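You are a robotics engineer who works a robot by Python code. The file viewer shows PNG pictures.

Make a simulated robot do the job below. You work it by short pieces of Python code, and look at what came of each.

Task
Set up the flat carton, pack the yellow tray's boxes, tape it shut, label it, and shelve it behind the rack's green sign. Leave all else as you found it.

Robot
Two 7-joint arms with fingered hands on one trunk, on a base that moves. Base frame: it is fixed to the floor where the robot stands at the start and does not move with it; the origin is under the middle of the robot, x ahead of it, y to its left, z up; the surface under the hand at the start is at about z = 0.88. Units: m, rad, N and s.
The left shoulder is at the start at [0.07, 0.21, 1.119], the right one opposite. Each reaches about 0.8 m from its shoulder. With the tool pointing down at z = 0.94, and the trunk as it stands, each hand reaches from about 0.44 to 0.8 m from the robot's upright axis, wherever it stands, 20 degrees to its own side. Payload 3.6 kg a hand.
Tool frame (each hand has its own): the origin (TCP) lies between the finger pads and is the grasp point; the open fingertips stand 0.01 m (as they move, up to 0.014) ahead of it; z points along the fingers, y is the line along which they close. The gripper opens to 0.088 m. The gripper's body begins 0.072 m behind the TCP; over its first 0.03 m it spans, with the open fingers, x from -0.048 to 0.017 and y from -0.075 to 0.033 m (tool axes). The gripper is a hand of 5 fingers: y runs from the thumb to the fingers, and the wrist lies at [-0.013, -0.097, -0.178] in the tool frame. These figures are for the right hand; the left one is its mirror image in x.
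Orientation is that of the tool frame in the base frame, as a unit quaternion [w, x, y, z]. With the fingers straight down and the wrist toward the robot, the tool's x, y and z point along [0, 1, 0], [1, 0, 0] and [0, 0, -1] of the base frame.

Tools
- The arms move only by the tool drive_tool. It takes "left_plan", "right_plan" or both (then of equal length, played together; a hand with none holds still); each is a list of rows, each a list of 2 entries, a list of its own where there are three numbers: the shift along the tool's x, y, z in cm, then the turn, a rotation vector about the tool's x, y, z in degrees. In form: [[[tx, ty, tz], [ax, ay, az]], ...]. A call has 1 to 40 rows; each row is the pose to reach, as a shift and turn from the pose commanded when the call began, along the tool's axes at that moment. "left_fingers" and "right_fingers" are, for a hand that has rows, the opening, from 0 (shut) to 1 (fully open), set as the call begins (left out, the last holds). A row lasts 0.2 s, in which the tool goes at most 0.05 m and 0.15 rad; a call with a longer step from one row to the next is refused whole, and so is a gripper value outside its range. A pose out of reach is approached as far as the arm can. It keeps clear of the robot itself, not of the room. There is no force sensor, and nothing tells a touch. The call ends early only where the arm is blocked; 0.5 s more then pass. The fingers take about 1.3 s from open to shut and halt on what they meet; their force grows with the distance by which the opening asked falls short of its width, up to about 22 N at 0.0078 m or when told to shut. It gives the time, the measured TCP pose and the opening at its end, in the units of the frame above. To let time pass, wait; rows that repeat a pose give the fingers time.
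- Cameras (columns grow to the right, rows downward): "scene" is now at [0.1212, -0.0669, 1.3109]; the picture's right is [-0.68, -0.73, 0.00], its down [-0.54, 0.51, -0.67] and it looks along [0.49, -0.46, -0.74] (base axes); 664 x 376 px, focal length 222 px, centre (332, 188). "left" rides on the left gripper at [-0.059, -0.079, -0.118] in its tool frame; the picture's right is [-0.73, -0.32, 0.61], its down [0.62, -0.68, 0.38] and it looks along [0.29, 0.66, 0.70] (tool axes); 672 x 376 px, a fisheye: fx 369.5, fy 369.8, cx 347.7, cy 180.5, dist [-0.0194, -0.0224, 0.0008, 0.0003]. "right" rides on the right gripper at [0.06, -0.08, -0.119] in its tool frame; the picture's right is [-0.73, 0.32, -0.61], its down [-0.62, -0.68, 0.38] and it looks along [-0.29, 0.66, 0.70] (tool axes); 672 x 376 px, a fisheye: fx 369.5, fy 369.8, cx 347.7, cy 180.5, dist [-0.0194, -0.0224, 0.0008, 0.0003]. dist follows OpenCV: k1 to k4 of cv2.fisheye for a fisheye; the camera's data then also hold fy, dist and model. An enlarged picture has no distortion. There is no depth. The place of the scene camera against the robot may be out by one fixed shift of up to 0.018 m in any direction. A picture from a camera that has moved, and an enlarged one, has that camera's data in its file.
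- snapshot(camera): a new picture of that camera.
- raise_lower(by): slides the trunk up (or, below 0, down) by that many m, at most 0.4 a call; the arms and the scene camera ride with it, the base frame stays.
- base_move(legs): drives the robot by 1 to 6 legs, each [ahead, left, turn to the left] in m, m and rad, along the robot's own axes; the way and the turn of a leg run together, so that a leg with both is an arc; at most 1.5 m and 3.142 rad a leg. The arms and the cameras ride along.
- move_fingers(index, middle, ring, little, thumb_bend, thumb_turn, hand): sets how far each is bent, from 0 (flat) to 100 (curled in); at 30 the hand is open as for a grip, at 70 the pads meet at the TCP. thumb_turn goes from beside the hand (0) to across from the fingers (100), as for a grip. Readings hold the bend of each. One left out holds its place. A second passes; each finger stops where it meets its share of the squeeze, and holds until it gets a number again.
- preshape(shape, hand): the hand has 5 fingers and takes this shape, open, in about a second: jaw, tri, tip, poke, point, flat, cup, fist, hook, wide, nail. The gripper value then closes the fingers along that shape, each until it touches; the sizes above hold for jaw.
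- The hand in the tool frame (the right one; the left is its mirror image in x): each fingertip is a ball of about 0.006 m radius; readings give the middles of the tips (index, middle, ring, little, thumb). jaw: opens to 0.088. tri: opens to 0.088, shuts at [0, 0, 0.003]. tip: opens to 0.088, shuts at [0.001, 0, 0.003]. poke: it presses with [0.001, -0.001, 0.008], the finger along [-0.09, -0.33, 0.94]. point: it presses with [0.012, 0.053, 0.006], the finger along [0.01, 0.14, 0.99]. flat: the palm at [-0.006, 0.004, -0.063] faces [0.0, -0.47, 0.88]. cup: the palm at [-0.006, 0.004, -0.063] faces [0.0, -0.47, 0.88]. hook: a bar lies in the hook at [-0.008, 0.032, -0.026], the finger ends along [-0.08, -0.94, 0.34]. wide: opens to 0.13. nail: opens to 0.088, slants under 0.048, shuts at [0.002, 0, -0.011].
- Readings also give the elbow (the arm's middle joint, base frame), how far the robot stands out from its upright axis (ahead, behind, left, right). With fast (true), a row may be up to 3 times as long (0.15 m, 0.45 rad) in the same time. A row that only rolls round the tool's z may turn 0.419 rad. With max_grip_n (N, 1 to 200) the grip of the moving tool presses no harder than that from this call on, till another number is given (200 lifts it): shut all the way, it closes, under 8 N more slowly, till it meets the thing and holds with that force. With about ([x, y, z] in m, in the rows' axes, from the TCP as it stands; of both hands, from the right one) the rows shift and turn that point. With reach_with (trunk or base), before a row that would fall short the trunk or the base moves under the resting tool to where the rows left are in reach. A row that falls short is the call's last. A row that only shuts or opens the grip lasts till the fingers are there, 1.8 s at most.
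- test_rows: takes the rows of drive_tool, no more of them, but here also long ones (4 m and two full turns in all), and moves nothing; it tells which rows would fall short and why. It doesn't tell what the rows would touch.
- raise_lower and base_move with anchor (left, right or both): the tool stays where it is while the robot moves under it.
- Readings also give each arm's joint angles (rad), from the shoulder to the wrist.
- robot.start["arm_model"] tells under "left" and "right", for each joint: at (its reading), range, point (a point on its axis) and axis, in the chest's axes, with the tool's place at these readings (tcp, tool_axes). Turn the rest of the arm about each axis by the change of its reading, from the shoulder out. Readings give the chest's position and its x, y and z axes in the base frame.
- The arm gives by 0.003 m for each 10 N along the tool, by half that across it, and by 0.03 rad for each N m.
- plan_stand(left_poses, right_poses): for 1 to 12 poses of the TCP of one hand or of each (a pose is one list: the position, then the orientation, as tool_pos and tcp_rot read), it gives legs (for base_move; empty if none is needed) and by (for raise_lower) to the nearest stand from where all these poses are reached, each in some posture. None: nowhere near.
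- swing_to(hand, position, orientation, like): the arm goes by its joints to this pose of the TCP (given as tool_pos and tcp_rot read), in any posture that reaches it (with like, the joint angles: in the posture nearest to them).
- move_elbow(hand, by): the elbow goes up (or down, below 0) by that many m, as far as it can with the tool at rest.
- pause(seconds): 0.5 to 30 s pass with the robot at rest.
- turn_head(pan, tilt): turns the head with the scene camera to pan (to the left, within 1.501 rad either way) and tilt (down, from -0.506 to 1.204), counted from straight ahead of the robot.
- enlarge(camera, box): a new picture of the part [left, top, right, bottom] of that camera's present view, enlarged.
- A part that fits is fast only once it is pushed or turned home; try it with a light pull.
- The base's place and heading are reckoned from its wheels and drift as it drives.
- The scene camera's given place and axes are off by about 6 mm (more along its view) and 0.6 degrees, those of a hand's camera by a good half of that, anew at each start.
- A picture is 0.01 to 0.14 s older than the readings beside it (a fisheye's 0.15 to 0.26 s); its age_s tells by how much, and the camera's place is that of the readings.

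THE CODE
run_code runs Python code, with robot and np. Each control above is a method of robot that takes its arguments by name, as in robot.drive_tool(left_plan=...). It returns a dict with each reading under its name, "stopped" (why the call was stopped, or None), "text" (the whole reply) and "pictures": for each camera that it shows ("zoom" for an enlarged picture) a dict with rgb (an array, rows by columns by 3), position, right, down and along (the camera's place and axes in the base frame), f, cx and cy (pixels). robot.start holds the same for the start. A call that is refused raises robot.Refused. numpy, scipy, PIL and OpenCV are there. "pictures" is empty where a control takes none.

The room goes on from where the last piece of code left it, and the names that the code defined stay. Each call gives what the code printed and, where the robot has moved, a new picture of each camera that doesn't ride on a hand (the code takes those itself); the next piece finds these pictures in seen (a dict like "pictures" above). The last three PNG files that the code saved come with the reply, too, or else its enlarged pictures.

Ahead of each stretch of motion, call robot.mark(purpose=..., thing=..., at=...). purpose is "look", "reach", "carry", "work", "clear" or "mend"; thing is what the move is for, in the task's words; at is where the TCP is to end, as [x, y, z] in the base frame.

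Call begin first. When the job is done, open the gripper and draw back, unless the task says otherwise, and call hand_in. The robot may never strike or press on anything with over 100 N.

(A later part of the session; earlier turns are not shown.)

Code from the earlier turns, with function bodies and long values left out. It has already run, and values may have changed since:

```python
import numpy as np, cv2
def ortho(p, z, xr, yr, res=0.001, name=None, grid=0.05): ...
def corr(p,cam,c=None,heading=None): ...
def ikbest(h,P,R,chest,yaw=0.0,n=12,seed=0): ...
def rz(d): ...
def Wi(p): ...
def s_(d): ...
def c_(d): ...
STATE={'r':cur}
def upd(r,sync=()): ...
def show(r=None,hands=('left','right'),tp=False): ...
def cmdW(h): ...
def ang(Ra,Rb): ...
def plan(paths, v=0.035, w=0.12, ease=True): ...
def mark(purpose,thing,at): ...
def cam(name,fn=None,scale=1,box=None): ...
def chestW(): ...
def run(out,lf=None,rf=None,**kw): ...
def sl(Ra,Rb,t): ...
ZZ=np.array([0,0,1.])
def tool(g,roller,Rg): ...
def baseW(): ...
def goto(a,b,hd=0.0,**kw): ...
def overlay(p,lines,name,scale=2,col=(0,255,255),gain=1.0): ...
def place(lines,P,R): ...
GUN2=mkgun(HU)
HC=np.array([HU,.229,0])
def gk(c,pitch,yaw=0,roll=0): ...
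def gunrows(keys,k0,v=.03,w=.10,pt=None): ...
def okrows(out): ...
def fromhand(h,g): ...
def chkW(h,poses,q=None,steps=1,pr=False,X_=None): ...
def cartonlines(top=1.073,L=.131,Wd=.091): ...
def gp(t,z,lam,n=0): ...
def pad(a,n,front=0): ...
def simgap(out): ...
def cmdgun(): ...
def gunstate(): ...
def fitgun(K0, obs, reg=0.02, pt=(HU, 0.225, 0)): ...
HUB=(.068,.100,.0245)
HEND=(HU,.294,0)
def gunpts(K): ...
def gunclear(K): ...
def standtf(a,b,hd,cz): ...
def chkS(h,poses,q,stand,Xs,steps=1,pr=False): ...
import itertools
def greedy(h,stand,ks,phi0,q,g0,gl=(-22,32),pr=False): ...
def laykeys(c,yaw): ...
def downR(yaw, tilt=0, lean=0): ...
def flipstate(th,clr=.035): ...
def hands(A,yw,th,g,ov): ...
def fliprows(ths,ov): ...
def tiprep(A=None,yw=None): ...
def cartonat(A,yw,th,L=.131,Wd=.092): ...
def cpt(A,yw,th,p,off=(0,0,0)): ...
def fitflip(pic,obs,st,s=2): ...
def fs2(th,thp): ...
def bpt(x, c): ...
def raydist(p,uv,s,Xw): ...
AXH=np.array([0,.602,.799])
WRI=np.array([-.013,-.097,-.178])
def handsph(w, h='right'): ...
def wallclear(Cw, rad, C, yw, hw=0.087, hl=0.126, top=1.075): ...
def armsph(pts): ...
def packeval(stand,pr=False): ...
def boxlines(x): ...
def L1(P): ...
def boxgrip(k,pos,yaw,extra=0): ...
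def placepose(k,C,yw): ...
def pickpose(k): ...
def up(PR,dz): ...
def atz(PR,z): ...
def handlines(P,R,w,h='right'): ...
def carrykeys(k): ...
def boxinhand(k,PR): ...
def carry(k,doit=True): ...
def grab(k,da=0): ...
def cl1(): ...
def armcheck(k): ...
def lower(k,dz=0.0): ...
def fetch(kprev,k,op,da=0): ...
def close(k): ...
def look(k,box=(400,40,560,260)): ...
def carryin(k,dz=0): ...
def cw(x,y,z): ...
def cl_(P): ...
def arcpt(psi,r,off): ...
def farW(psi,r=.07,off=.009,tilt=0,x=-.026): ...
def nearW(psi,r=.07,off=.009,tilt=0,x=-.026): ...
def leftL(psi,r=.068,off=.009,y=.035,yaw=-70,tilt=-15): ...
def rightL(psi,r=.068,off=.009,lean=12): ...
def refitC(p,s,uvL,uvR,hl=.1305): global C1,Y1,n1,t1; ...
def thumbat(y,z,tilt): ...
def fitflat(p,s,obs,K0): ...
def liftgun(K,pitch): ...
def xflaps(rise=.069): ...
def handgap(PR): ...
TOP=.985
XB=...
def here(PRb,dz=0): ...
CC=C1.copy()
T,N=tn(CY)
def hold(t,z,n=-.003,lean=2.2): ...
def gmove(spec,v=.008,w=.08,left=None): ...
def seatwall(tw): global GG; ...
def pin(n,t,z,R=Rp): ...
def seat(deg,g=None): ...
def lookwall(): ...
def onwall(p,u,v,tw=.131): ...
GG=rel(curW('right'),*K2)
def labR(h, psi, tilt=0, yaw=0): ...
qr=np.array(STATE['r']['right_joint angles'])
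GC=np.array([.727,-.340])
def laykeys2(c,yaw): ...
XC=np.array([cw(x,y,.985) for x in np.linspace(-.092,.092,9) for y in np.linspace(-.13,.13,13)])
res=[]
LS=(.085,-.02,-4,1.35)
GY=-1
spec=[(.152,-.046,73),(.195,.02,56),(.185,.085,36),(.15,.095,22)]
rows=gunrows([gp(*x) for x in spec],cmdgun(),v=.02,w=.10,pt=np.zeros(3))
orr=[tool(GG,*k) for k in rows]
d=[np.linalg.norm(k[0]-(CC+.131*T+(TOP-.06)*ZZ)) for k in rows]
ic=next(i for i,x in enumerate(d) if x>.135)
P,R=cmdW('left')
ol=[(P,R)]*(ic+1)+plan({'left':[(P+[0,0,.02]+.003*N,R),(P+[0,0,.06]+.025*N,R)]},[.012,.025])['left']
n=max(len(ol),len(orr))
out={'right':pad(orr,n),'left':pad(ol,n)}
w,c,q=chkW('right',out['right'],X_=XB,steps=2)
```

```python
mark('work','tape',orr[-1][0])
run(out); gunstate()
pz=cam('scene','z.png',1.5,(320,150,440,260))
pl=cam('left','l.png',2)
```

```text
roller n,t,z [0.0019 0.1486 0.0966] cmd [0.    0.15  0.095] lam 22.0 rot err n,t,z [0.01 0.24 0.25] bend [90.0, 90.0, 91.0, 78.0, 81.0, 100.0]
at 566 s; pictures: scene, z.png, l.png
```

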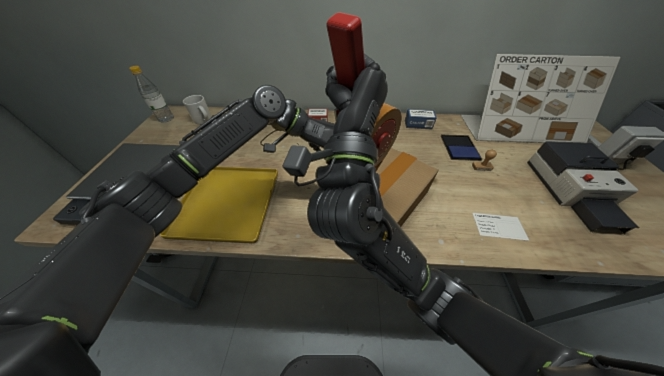

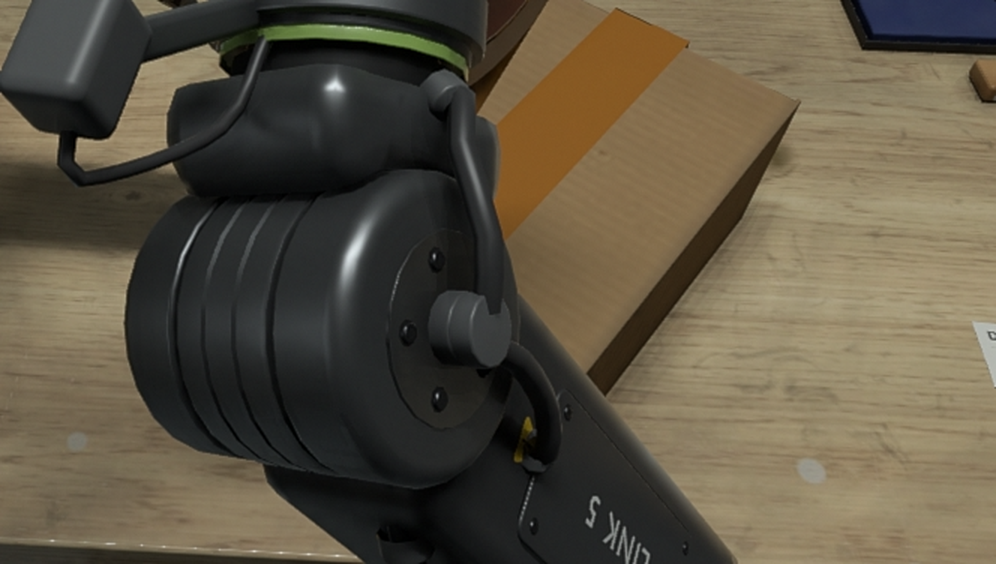

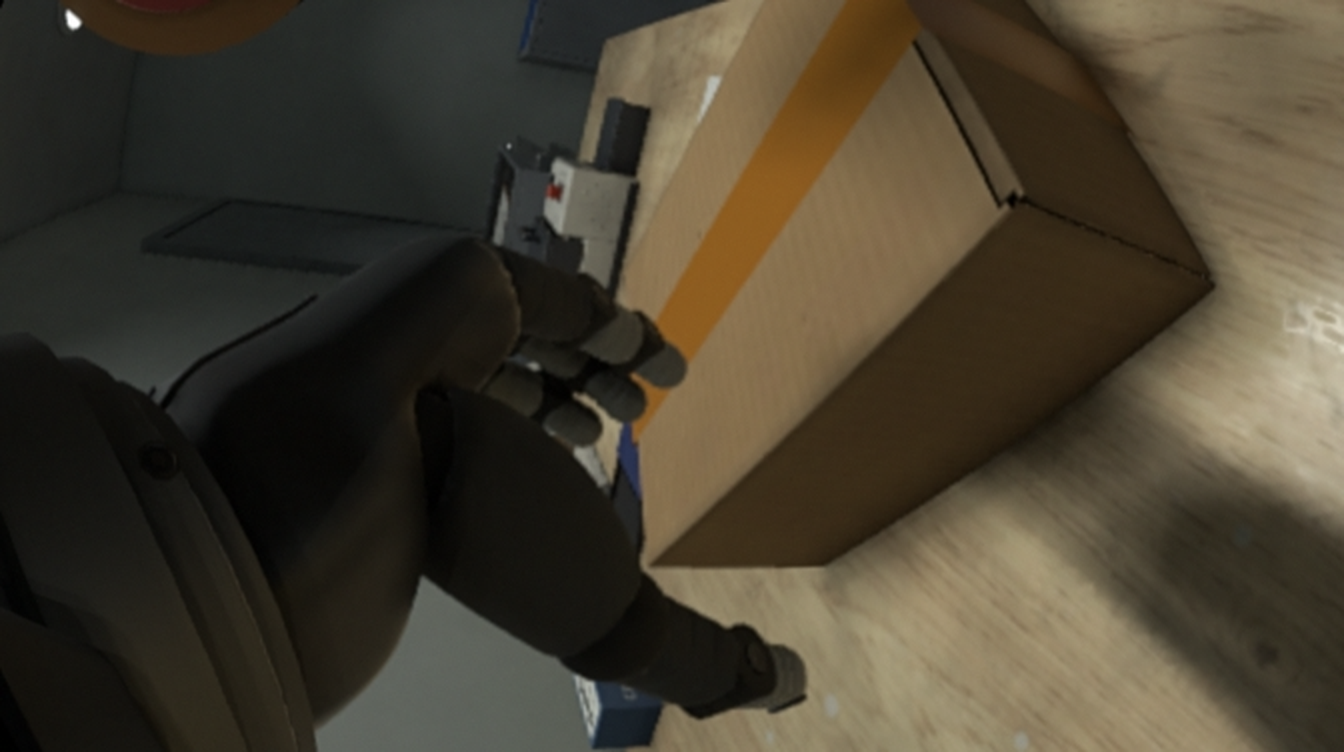

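```python
pl=cam('left','l.png',2,(410,0,620,130))
overlay(pl,[],'l.png',2,gain=2.5)
b0,h0=baseW(); print(b0,np.degrees(h0),chestW(),STATE['r']['stands out'])
Zr=rz(np.degrees(h0)); dz=LS[3]-chestW()[2]
def ride(PR,stand,dz=0):
    b0,h0=baseW(); Z=rz(stand[2]-np.degrees(h0)); return np.array([stand[0],stand[1],0])+Z@(PR[0]-b0*[1,1,0])+[0,0,dz],Z@PR[1]
print('gun',ride(cmdgun(),LS,dz)[0],'left',ride(cmdW('left'),LS,dz)[0],'elbow',ride((Wi(np.array(STATE['r']['left_elbow'])),np.eye(3)),LS,dz)[0])
```

```text
[-0.1043 -0.393   0.    ] 2.956462222875048 [-0.0968 -0.3946  1.2433] [0.631, 0.267, 0.39, 0.277]
gun [ 0.521  -0.1033  1.1867] left [ 0.6801 -0.0652  1.1485] elbow [0.4479 0.2671 1.2449]
at 566 s; pictures: l.png
```

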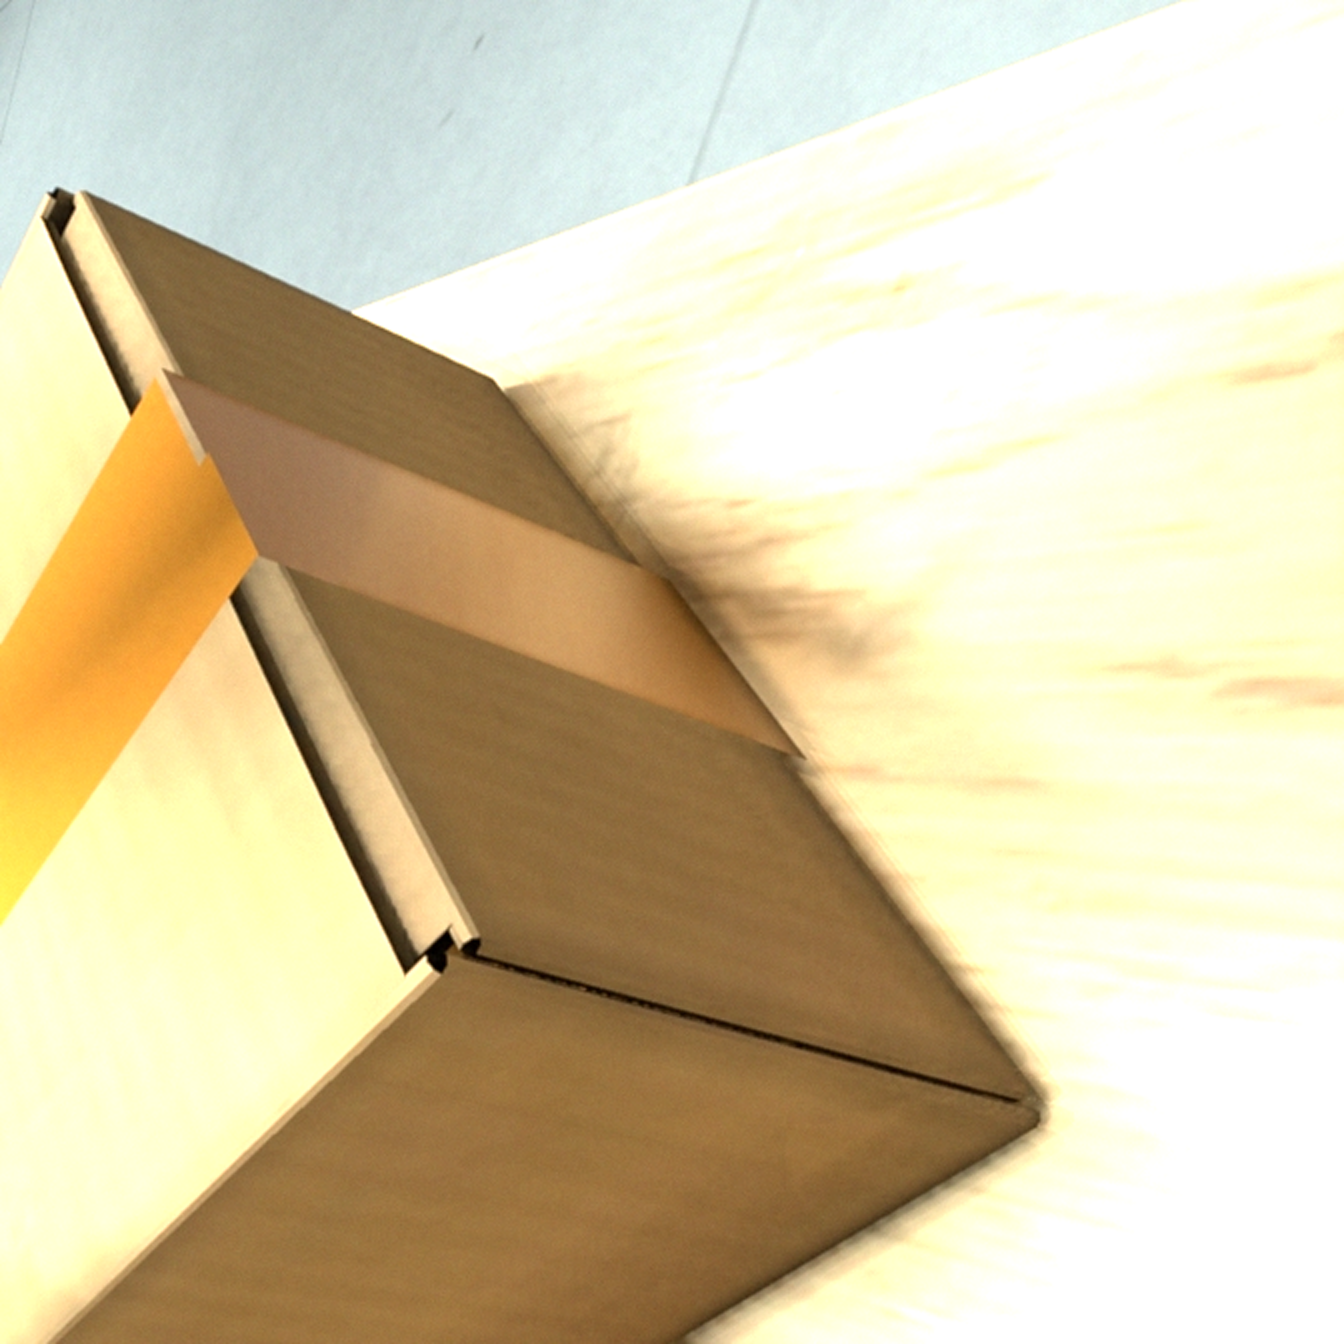

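```python
mark('carry','tape gun',tool(GG,*laykeys2(GC,GY)[-1])[0])
upd(robot.raise_lower(by=float(LS[3]-chestW()[2])),('left','right'))
r=goto(LS[0],LS[1],np.radians(LS[2])); show()
p=cam('scene'); K=fromhand('right',GG)
overlay(p,place(GUN2,*K)+place(GUN2,*laykeys2(GC,GY)[-1])+cartonlines(TOP,.130,.092),'s.png',2)
pl=cam('left'); overlay(pl,place(GUN2,*K),'l.png',2,gain=1.3)
```

```text
t 570.6 stopped None base [0.096, -0.0175, -0.122] chest [ 0.0978 -0.0152  1.351 ]
left W [ 0.6889 -0.0554  1.1462] err mm [0. 0. 0.] deg [0. 0. 0.] w 0.0712 bend [37.0, 38.0, 37.0, 37.0, 38.0, 98.0] q [1.157, 0.421, -1.052, 1.307, 1.766, -1.105, -1.515] elb [0.46 0.28 1.24]
right W [ 0.5501 -0.0437  1.4249] err mm [0. 0. 0.] deg [0. 0. 0.] w 0.0135 bend [90.0, 90.0, 91.0, 78.0, 81.0, 100.0] q [0.524, 0.037, -0.876, 2.332, -1.159, -1.108, 1.899] elb [ 0.32 -0.23  1.09]
at 571 s; pictures: scene, s.png, l.png
```

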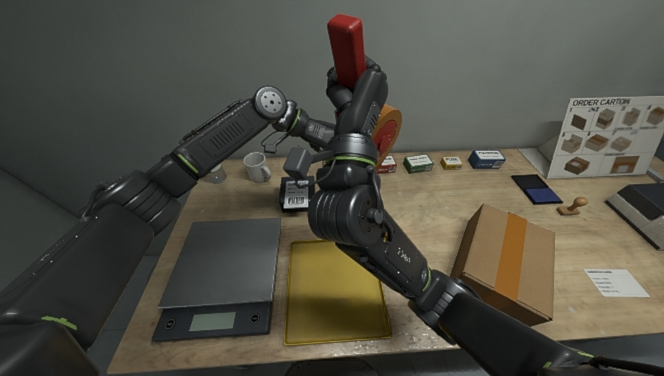

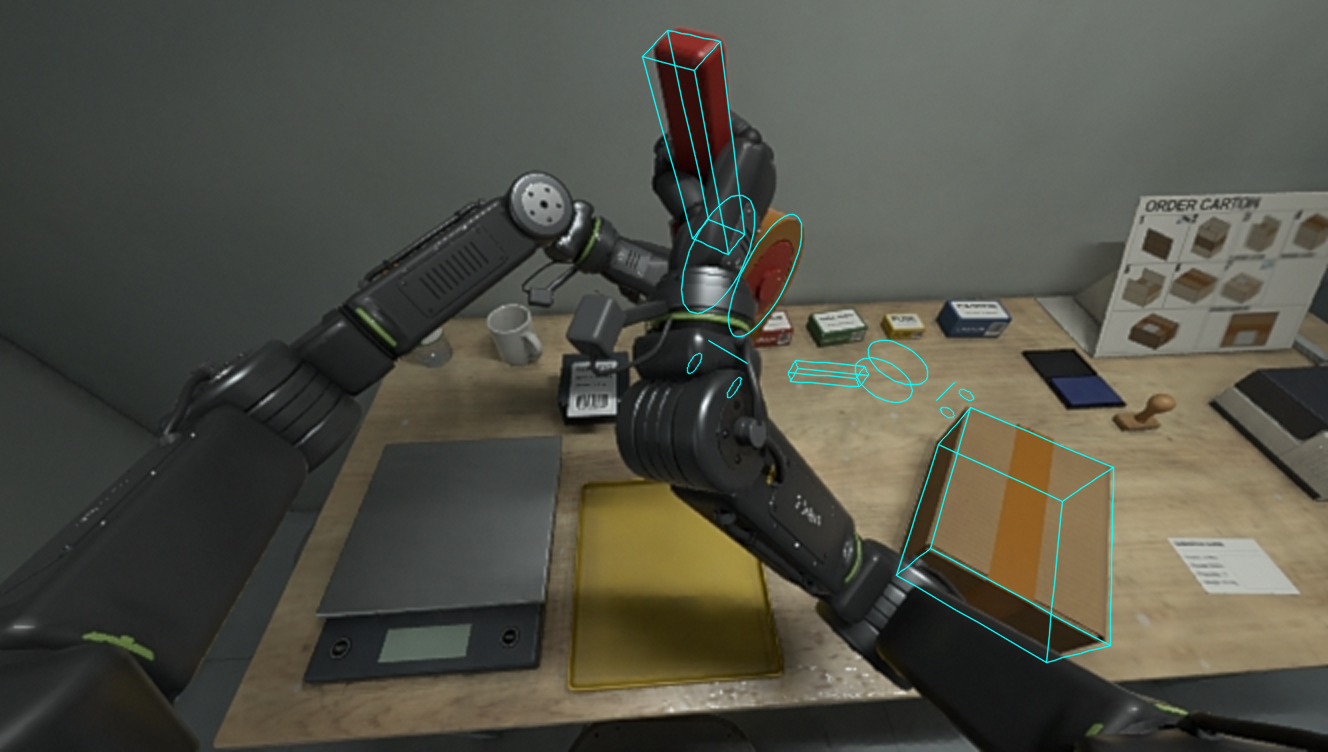

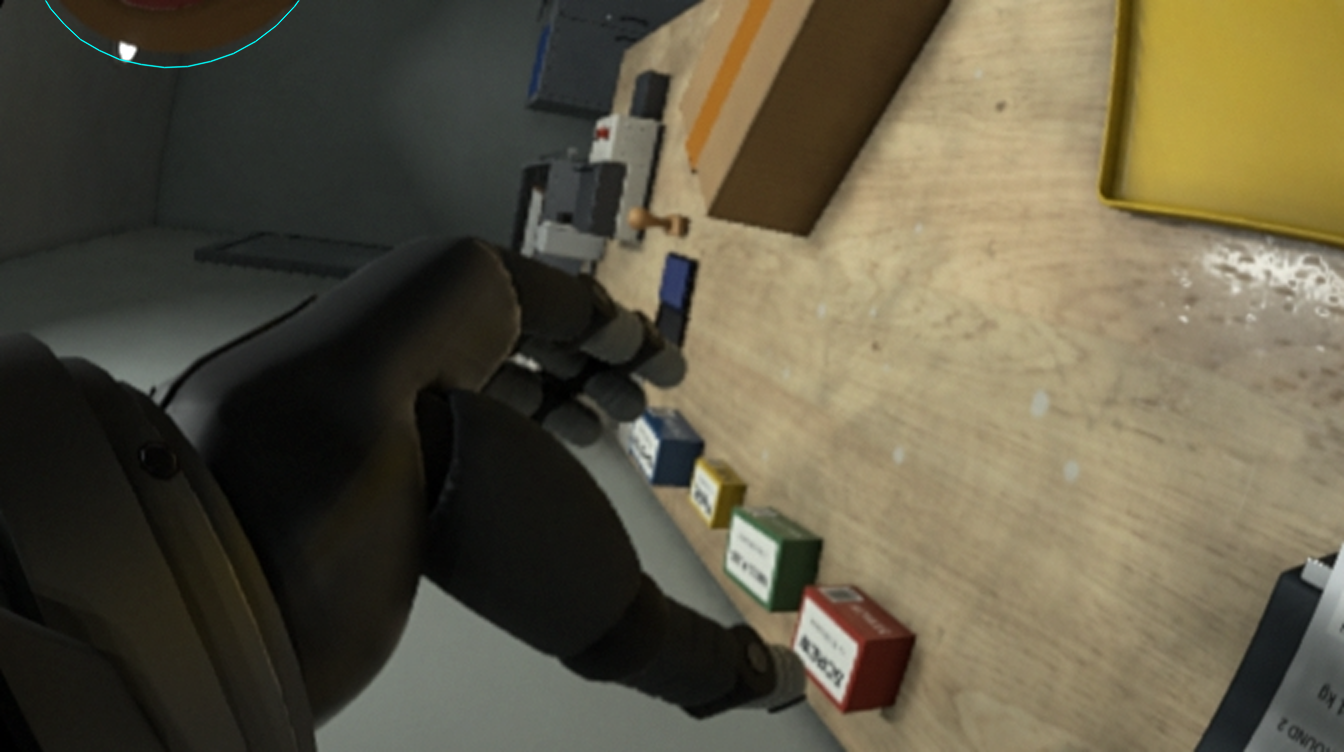

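```python
p0=dict(robot.start['pictures']['scene']); p0['heading']=robot.start['robot x, y, heading'][2]
q0=corr(p0,'scene'); 
for k in('position','right','down','along'): q0[k]=Wi(q0[k])
ortho(q0,.885,(0.55,1.0),(-1.0,-0.15),res=.0007,name='o0.png',grid=.05)
pzz=cam('scene',None,1,(360,130,620,240))
ortho(pzz,.885,(0.55,1.0),(-1.0,-0.15),res=.0007,name='o1.png',grid=.05)
```

```text
at 571 s; pictures: o0.png, o1.png
```

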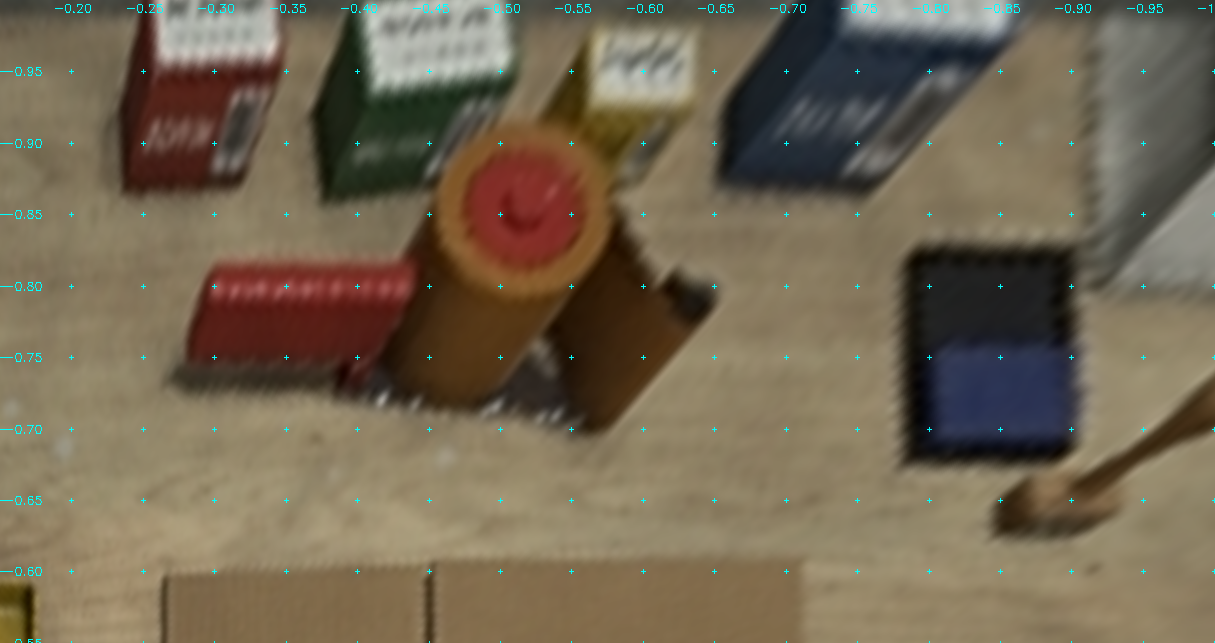

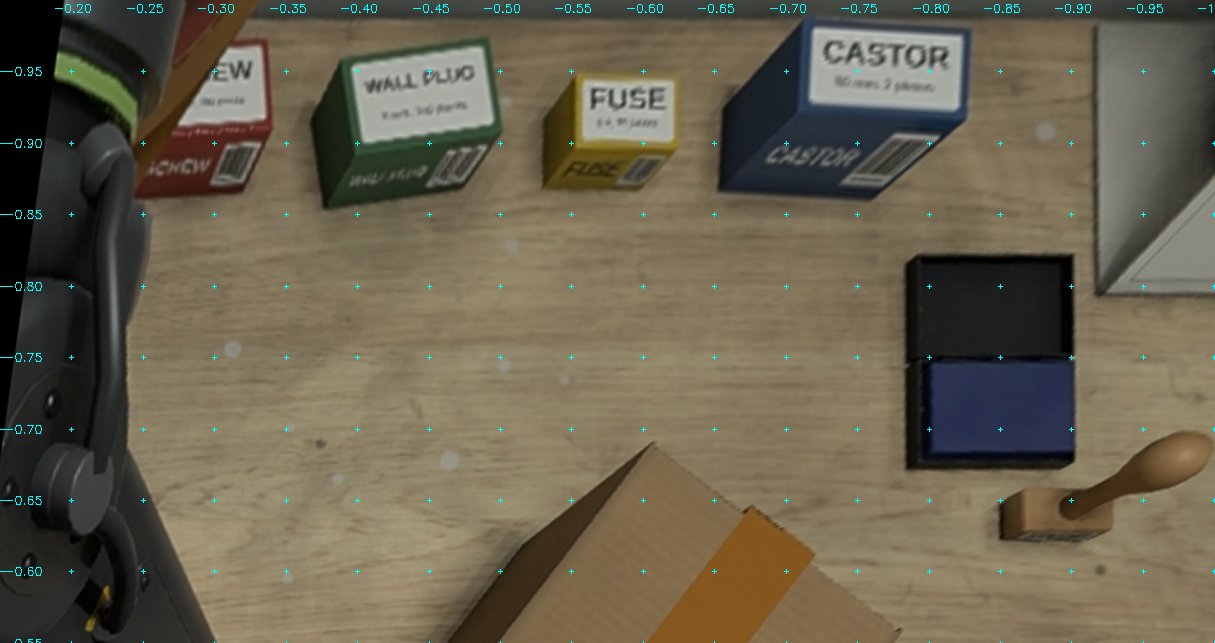

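```python
GC=np.array([.742,-.337]); GY=0
K0=cmdgun(); print(K0[0],K0[0]+K0[1]@HC)
keys=[gk((.60,-.20,1.32),72,-24),gk((.70,-.315,1.16),42,-7),gk((GC[0],GC[1],1.03),20,GY)]
rows=gunrows(keys,K0,v=.035,w=.11); orr=[tool(GG,*k) for k in rows]
PSI=15; preL=(np.array([.60,.083,.99]),labR('left',PSI))
P0,R0=cmdW('left'); print(np.degrees(ang(R0,preL[1])))
ol=plan({'left':[(np.array([.65,.06,1.12]),sl(R0,preL[1],.55)),preL]},.03,.12)['left']
n=max(len(ol),len(orr)); out={'left':pad(ol,n),'right':pad(orr,n)}
XS=np.array([[a,b,.935] for a in np.arange(.33,.66,.03) for b in np.arange(.12,.42,.03)]+[[a,b,.956] for a in np.arange(.69,.8,.02) for b in np.arange(.005,.125,.02)]+[[.86+.04*c_(t),.21+.04*s_(t),.985] for t in range(0,360,45)]+[[.86+.04*c_(t),-.09+.04*s_(t),.985] for t in range(0,360,45)]+[[.83,.39,z] for z in (1.0,1.05,1.1)])
def handclear(h,poses,Xs,w=.06):
    C,rad=handsph(w,h); return [round(float((np.linalg.norm((P+C@R.T)[:,None]-Xs[None],axis=2)-rad[:,None]).min()),3) for P,R in poses]
print(len(ol),len(orr),chkW('left',ol,X_=XS,steps=2),min(handclear('left',ol,XS,.07)))
fin=tool(GG,*gk((GC[0],GC[1],.951),9.5,GY))
print(chkW('right',orr+[fin],X_=XC,steps=2),simgap(out),okrows(out))
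Cl,rl=handsph(.07,'left')
print('gun-left',[round(float((np.linalg.norm((P+Cl@R.T)[:,None]-gunpts(k)[None],axis=2)-rl[:,None]).min()),3) for (P,R),k in zip(out['left'],pad(rows,n))])
print('gun low',[round(float(gunpts(k)[:,2].min()),3) for k in rows],'carton',min(np.linalg.norm(gunpts(k)[:,None]-XC[None],axis=2).min() for k in rows))
```

```text
[ 0.5312 -0.0931  1.1873] [ 0.5004 -0.0636  1.417 ]
105.59603238235803
17 17 (0.35, 0.019, array([ 0.6469,  0.8079, -1.4408,  2.0172, -0.181 , -1.0389, -1.716 ])) 0.02
(0.12, 0.037, array([ 0.9155,  0.4369, -1.4163,  0.3926,  0.1124,  0.4425,  1.2609])) [0.155, 0.148, 0.148, 0.154, 0.166, 0.183, 0.205, 0.229, 0.253, 0.269, 0.286, 0.304, 0.317, 0.33, 0.341, 0.35, 0.353] True
gun-left [0.087, 0.101, 0.121, 0.143, 0.164, 0.187, 0.217, 0.251, 0.271, 0.287, 0.304, 0.317, 0.328, 0.339, 0.349, 0.357, 0.359]
gun low [1.167, 1.149, 1.132, 1.116, 1.1, 1.085, 1.068, 1.052, 1.035, 1.019, 1.003, 0.988, 0.973, 0.96, 0.945, 0.931, 0.924] carton 0.03374999956895862
at 571 s; pictures: scene
```

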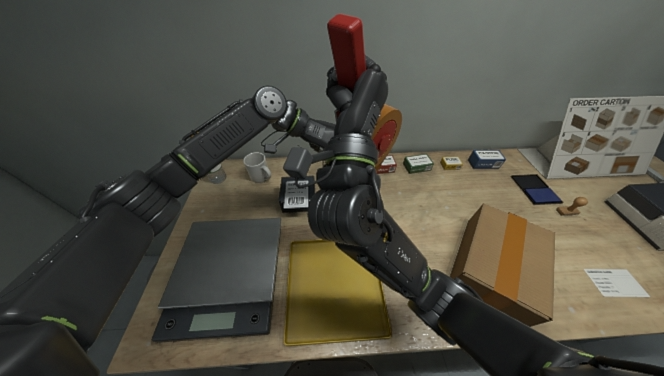

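```python
GC=np.array([.737,-.337])
keys=[gk((.61,-.19,1.32),72,-22),gk((.712,-.305,1.17),42,-4),gk((GC[0],GC[1],1.035),20,GY+1)]
rows=gunrows(keys,K0,v=.035,w=.11); orr=[tool(GG,*k) for k in rows]
preL=(np.array([.595,.083,1.0]),labR('left',PSI))
ol=plan({'left':[(np.array([.65,.06,1.12]),sl(R0,preL[1],.55)),preL]},.03,.12)['left']
n=max(len(ol),len(orr)); out={'left':pad(ol,n),'right':pad(orr,n)}
gc=min(np.linalg.norm(gunpts(k)[:,None]-XC[None],axis=2).min() for k in rows); print(gc)
assert okrows(out) and gc>.035 and min(handclear('left',ol,XS,.07))>.02
run(out,lf=.4); show(tp=True); K=fromhand('right',GG); print(K[0])
pg=cam('scene',None,1,(380,140,520,230)); overlay(pg,place(GUN2,*K),'s.png',2)
pr=cam('right'); overlay(pr,place(GUN2,*K),'r.png',1.5,gain=1.3)
PLa=cam('left','l.png',2)
```

```text
0.05098270810331935
t 575.2 stopped None base [0.096, -0.0174, -0.122] chest [ 0.0995 -0.0141  1.3498]
left W [0.5936 0.0854 1.0022] err mm [-1.4  2.4  2.2] deg [-0.2 -0.   0.1] w 0.0356 bend [54.0, 54.0, 53.0, 53.0, 53.0, 100.0] q [0.794, 0.836, -1.602, 2.079, -0.173, -1.089, -1.609] elb [0.35 0.39 1.19]
  tips [[0.5973, 0.0894, 0.9796], [0.594, 0.0755, 0.9783], [0.5885, 0.0626, 0.9782], [0.5748, 0.0535, 0.9765], [0.5963, 0.0856, 1.0263]]
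right W [ 0.7596 -0.3213  0.9893] err mm [-0.5 -0.5  0.5] deg [0.2 0.1 0.1] w 0.0147 bend [91.0, 90.0, 90.0, 78.0, 81.0, 100.0] q [1.033, 0.757, -1.52, 0.953, 0.194, 0.288, 1.449] elb [ 0.35 -0.43  1.22]
  tips [[0.7338, -0.3301, 1.0138], [0.7388, -0.346, 1.0083], [0.7334, -0.3563, 1.0028], [0.7552, -0.3563, 0.9909], [0.7605, -0.3279, 1.0009]]
[ 0.6942 -0.5535  0.9565]
at 575 s; pictures: scene, s.png, r.png, l.png
```

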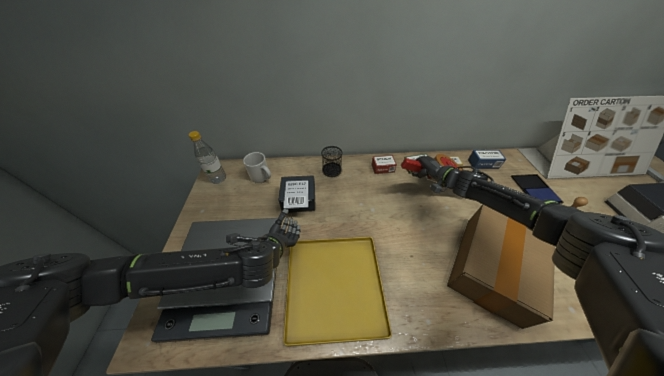

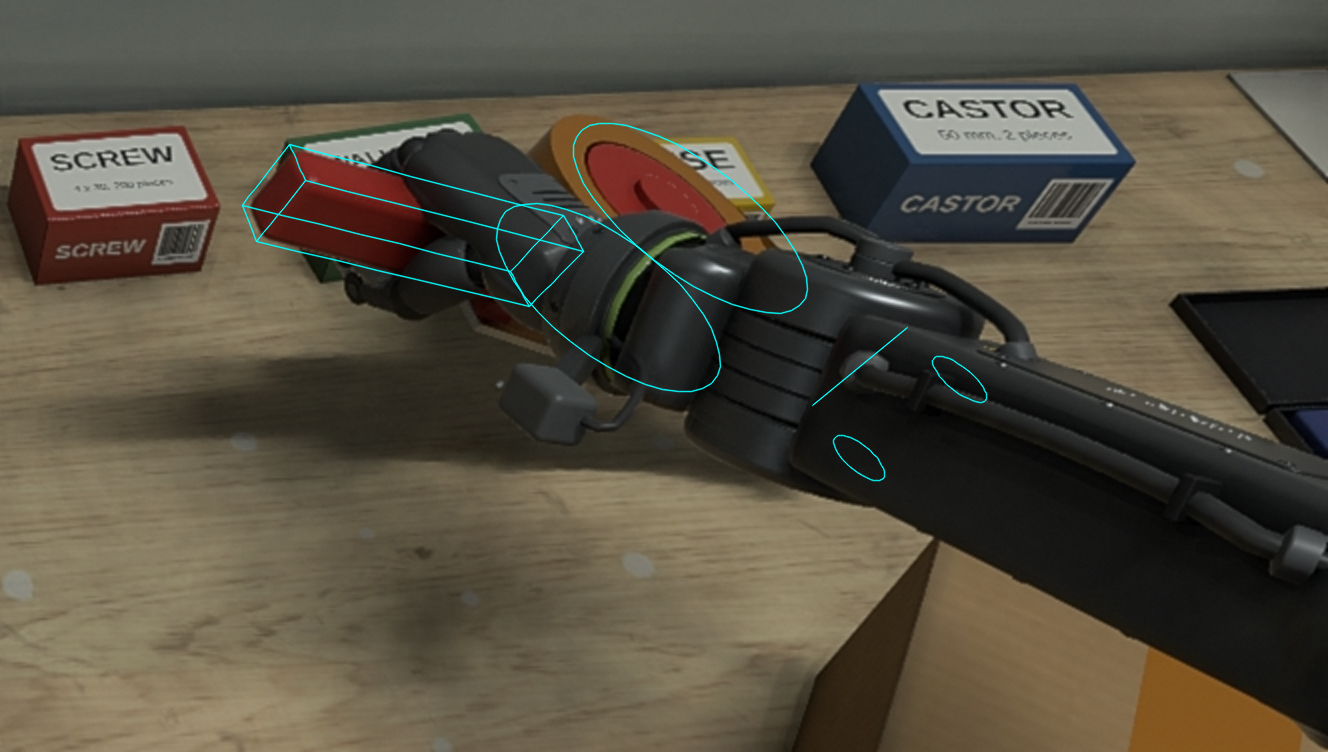

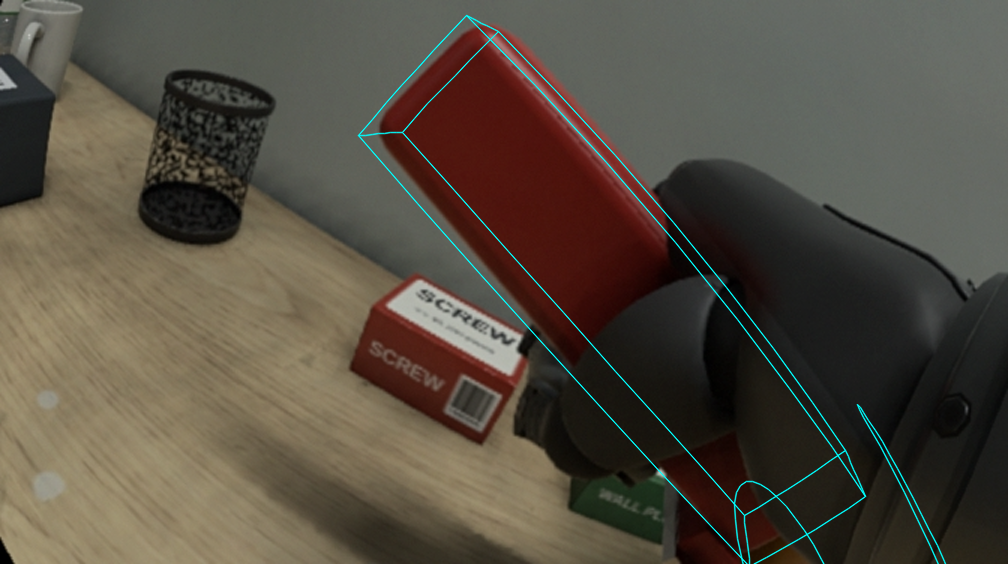

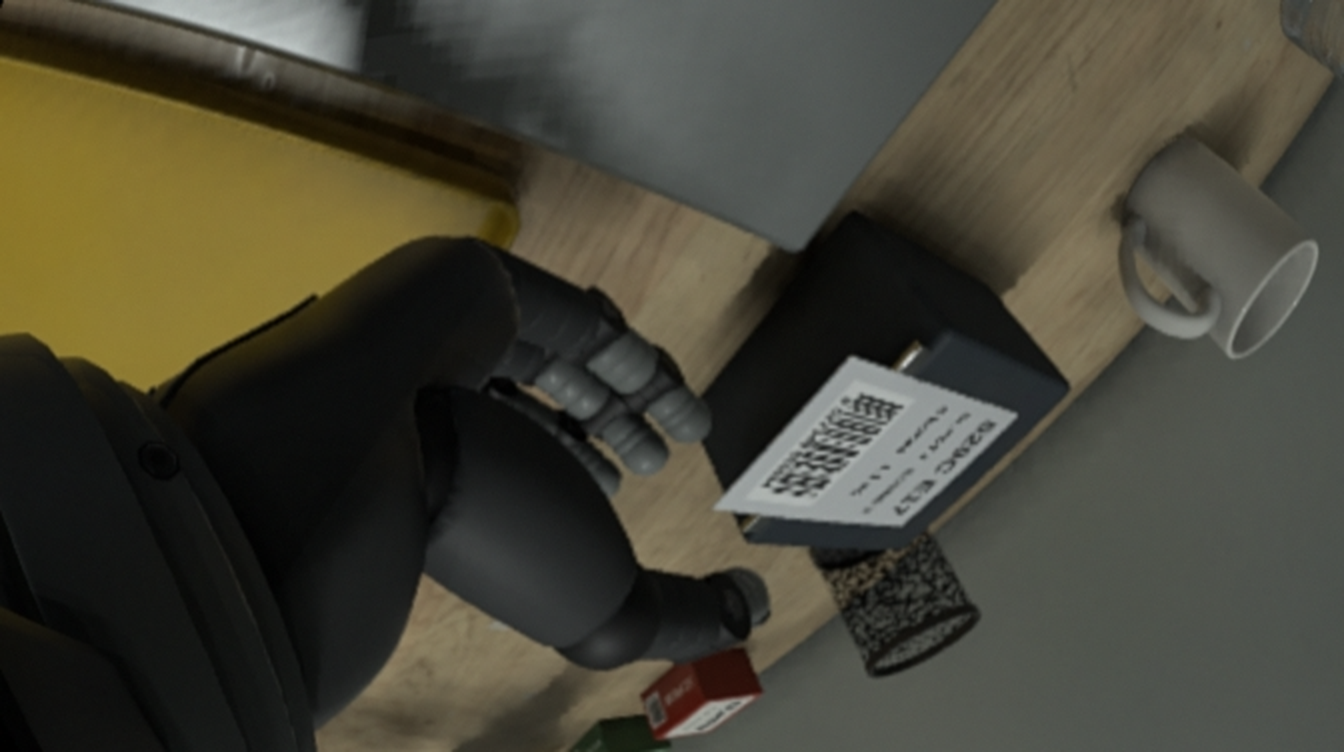

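```python
K2=fitgun(K,[(pg,2,(668,200),HUB),(pg,2,(278,192),HEND),(pr,1.5,(438,78),HEND)],reg=.05)
print(K2[0],K2[1].round(2)); 
from scipy.spatial.transform import Rotation as Rot
print('pitch',np.degrees(np.arcsin(K2[1][2,1])),'roll(u up)',np.degrees(np.arcsin(K2[1][2,0])),'yaw',np.degrees(np.arctan2(-K2[1][0,1],K2[1][1,1])),'hc',K2[0]+K2[1]@HC)
overlay(pg,place(GUN2,*K2),'s.png',2); overlay(pr,place(GUN2,*K2),'r.png',1.5,gain=1.3)
```

```text
fit [ 0.0029 -0.0011  0.0005] [0.7 8.  3.2] res mm [0.1 0.1 0.2]
[ 0.7099 -0.5574  0.9583] [[ 0.99 -0.07  0.15]
 [ 0.12  0.93 -0.35]
 [-0.11  0.36  0.93]]
pitch 21.124028544672058 roll(u up) -6.449528158529002 yaw 4.4145547811135195 hc [ 0.7393 -0.3389  1.0356]
at 575 s; pictures: s.png, r.png
```

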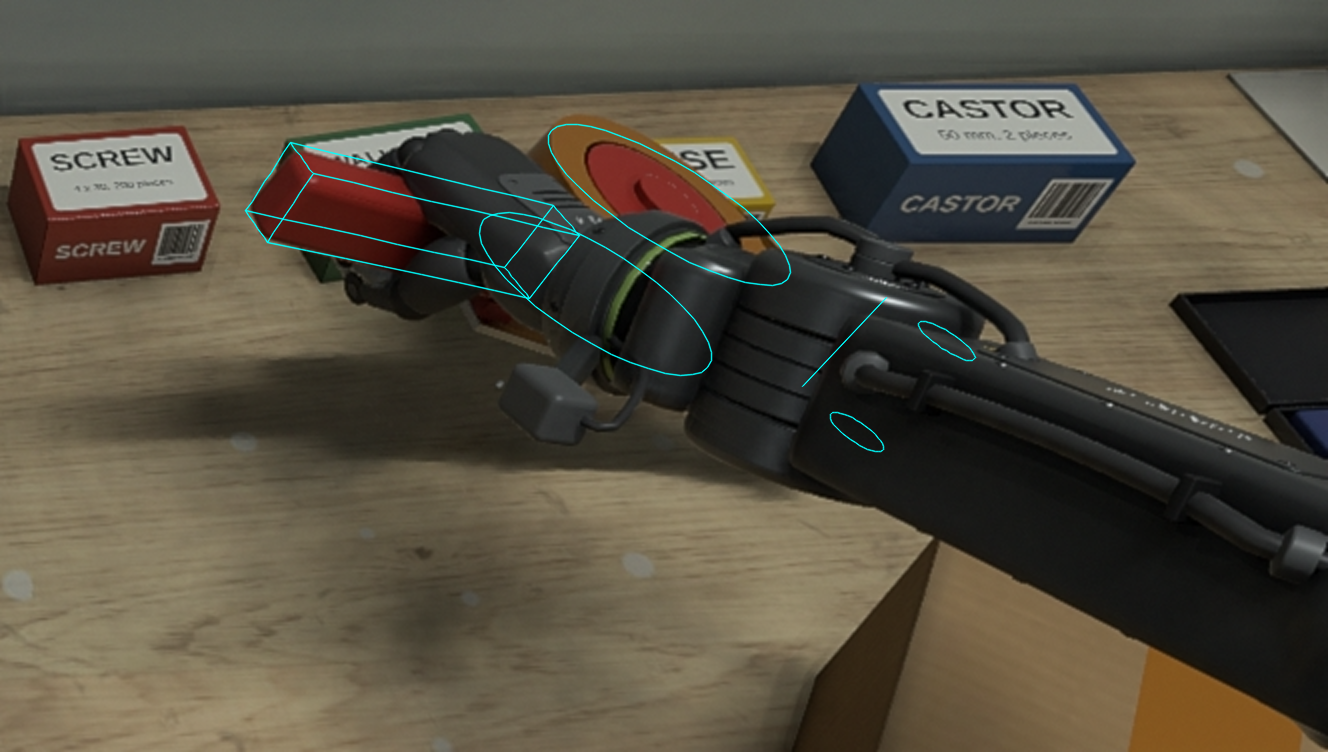

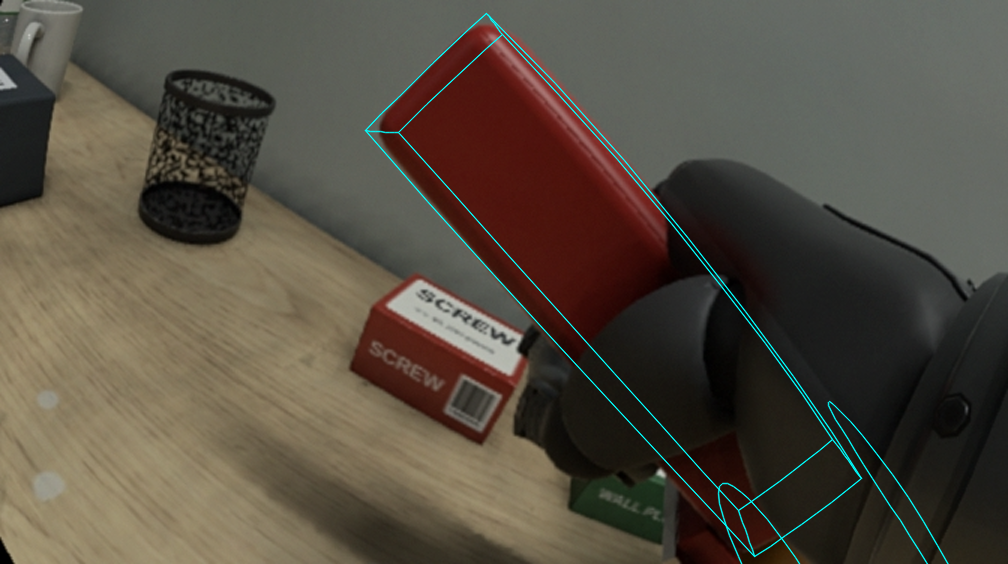

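```python
rows=gunrows([gk((GC[0],GC[1],.975),13,GY),gk((GC[0],GC[1],.951),9.5,GY)],cmdgun(),v=.016,w=.08); out={'right':[tool(GG,*k) for k in rows]}
w,c,q=chkW('right',out['right'],X_=XC,steps=2); print(w,c,q.round(2)); assert c>.015 and okrows(out)
run(out); show(hands=('right',),tp=True); K=fromhand('right',GG); print(K[0])
pg=cam('scene',None,1,(380,140,520,230)); overlay(pg,place(GUN2,*K),'s.png',2)
PLs=cam('scene','a.png',1.5,(265,168,330,228))
PLl=cam('left','b.png',1.5,(340,140,550,290))
```

```text
0.49 0.032 [ 0.9   0.51 -1.42  0.53  0.15  0.38  1.23]
t 577.8 stopped None base [0.096, -0.0174, -0.122] chest [ 0.0992 -0.0137  1.3498]
right W [ 0.7617 -0.3298  0.9037] err mm [1.4 0.1 1. ] deg [-0.7  0.1 -0. ] w 0.0148 bend [91.0, 91.0, 90.0, 78.0, 81.0, 100.0] q [0.904, 0.531, -1.415, 0.578, 0.141, 0.344, 1.225] elb [ 0.37 -0.37  1.18]
  tips [[0.7358, -0.333, 0.9293], [0.7405, -0.3498, 0.9271], [0.7349, -0.3609, 0.9237], [0.7567, -0.3637, 0.9122], [0.7625, -0.334, 0.9164]]
[ 0.6917 -0.5626  0.917 ]
at 578 s; pictures: scene, s.png, a.png, b.png
```

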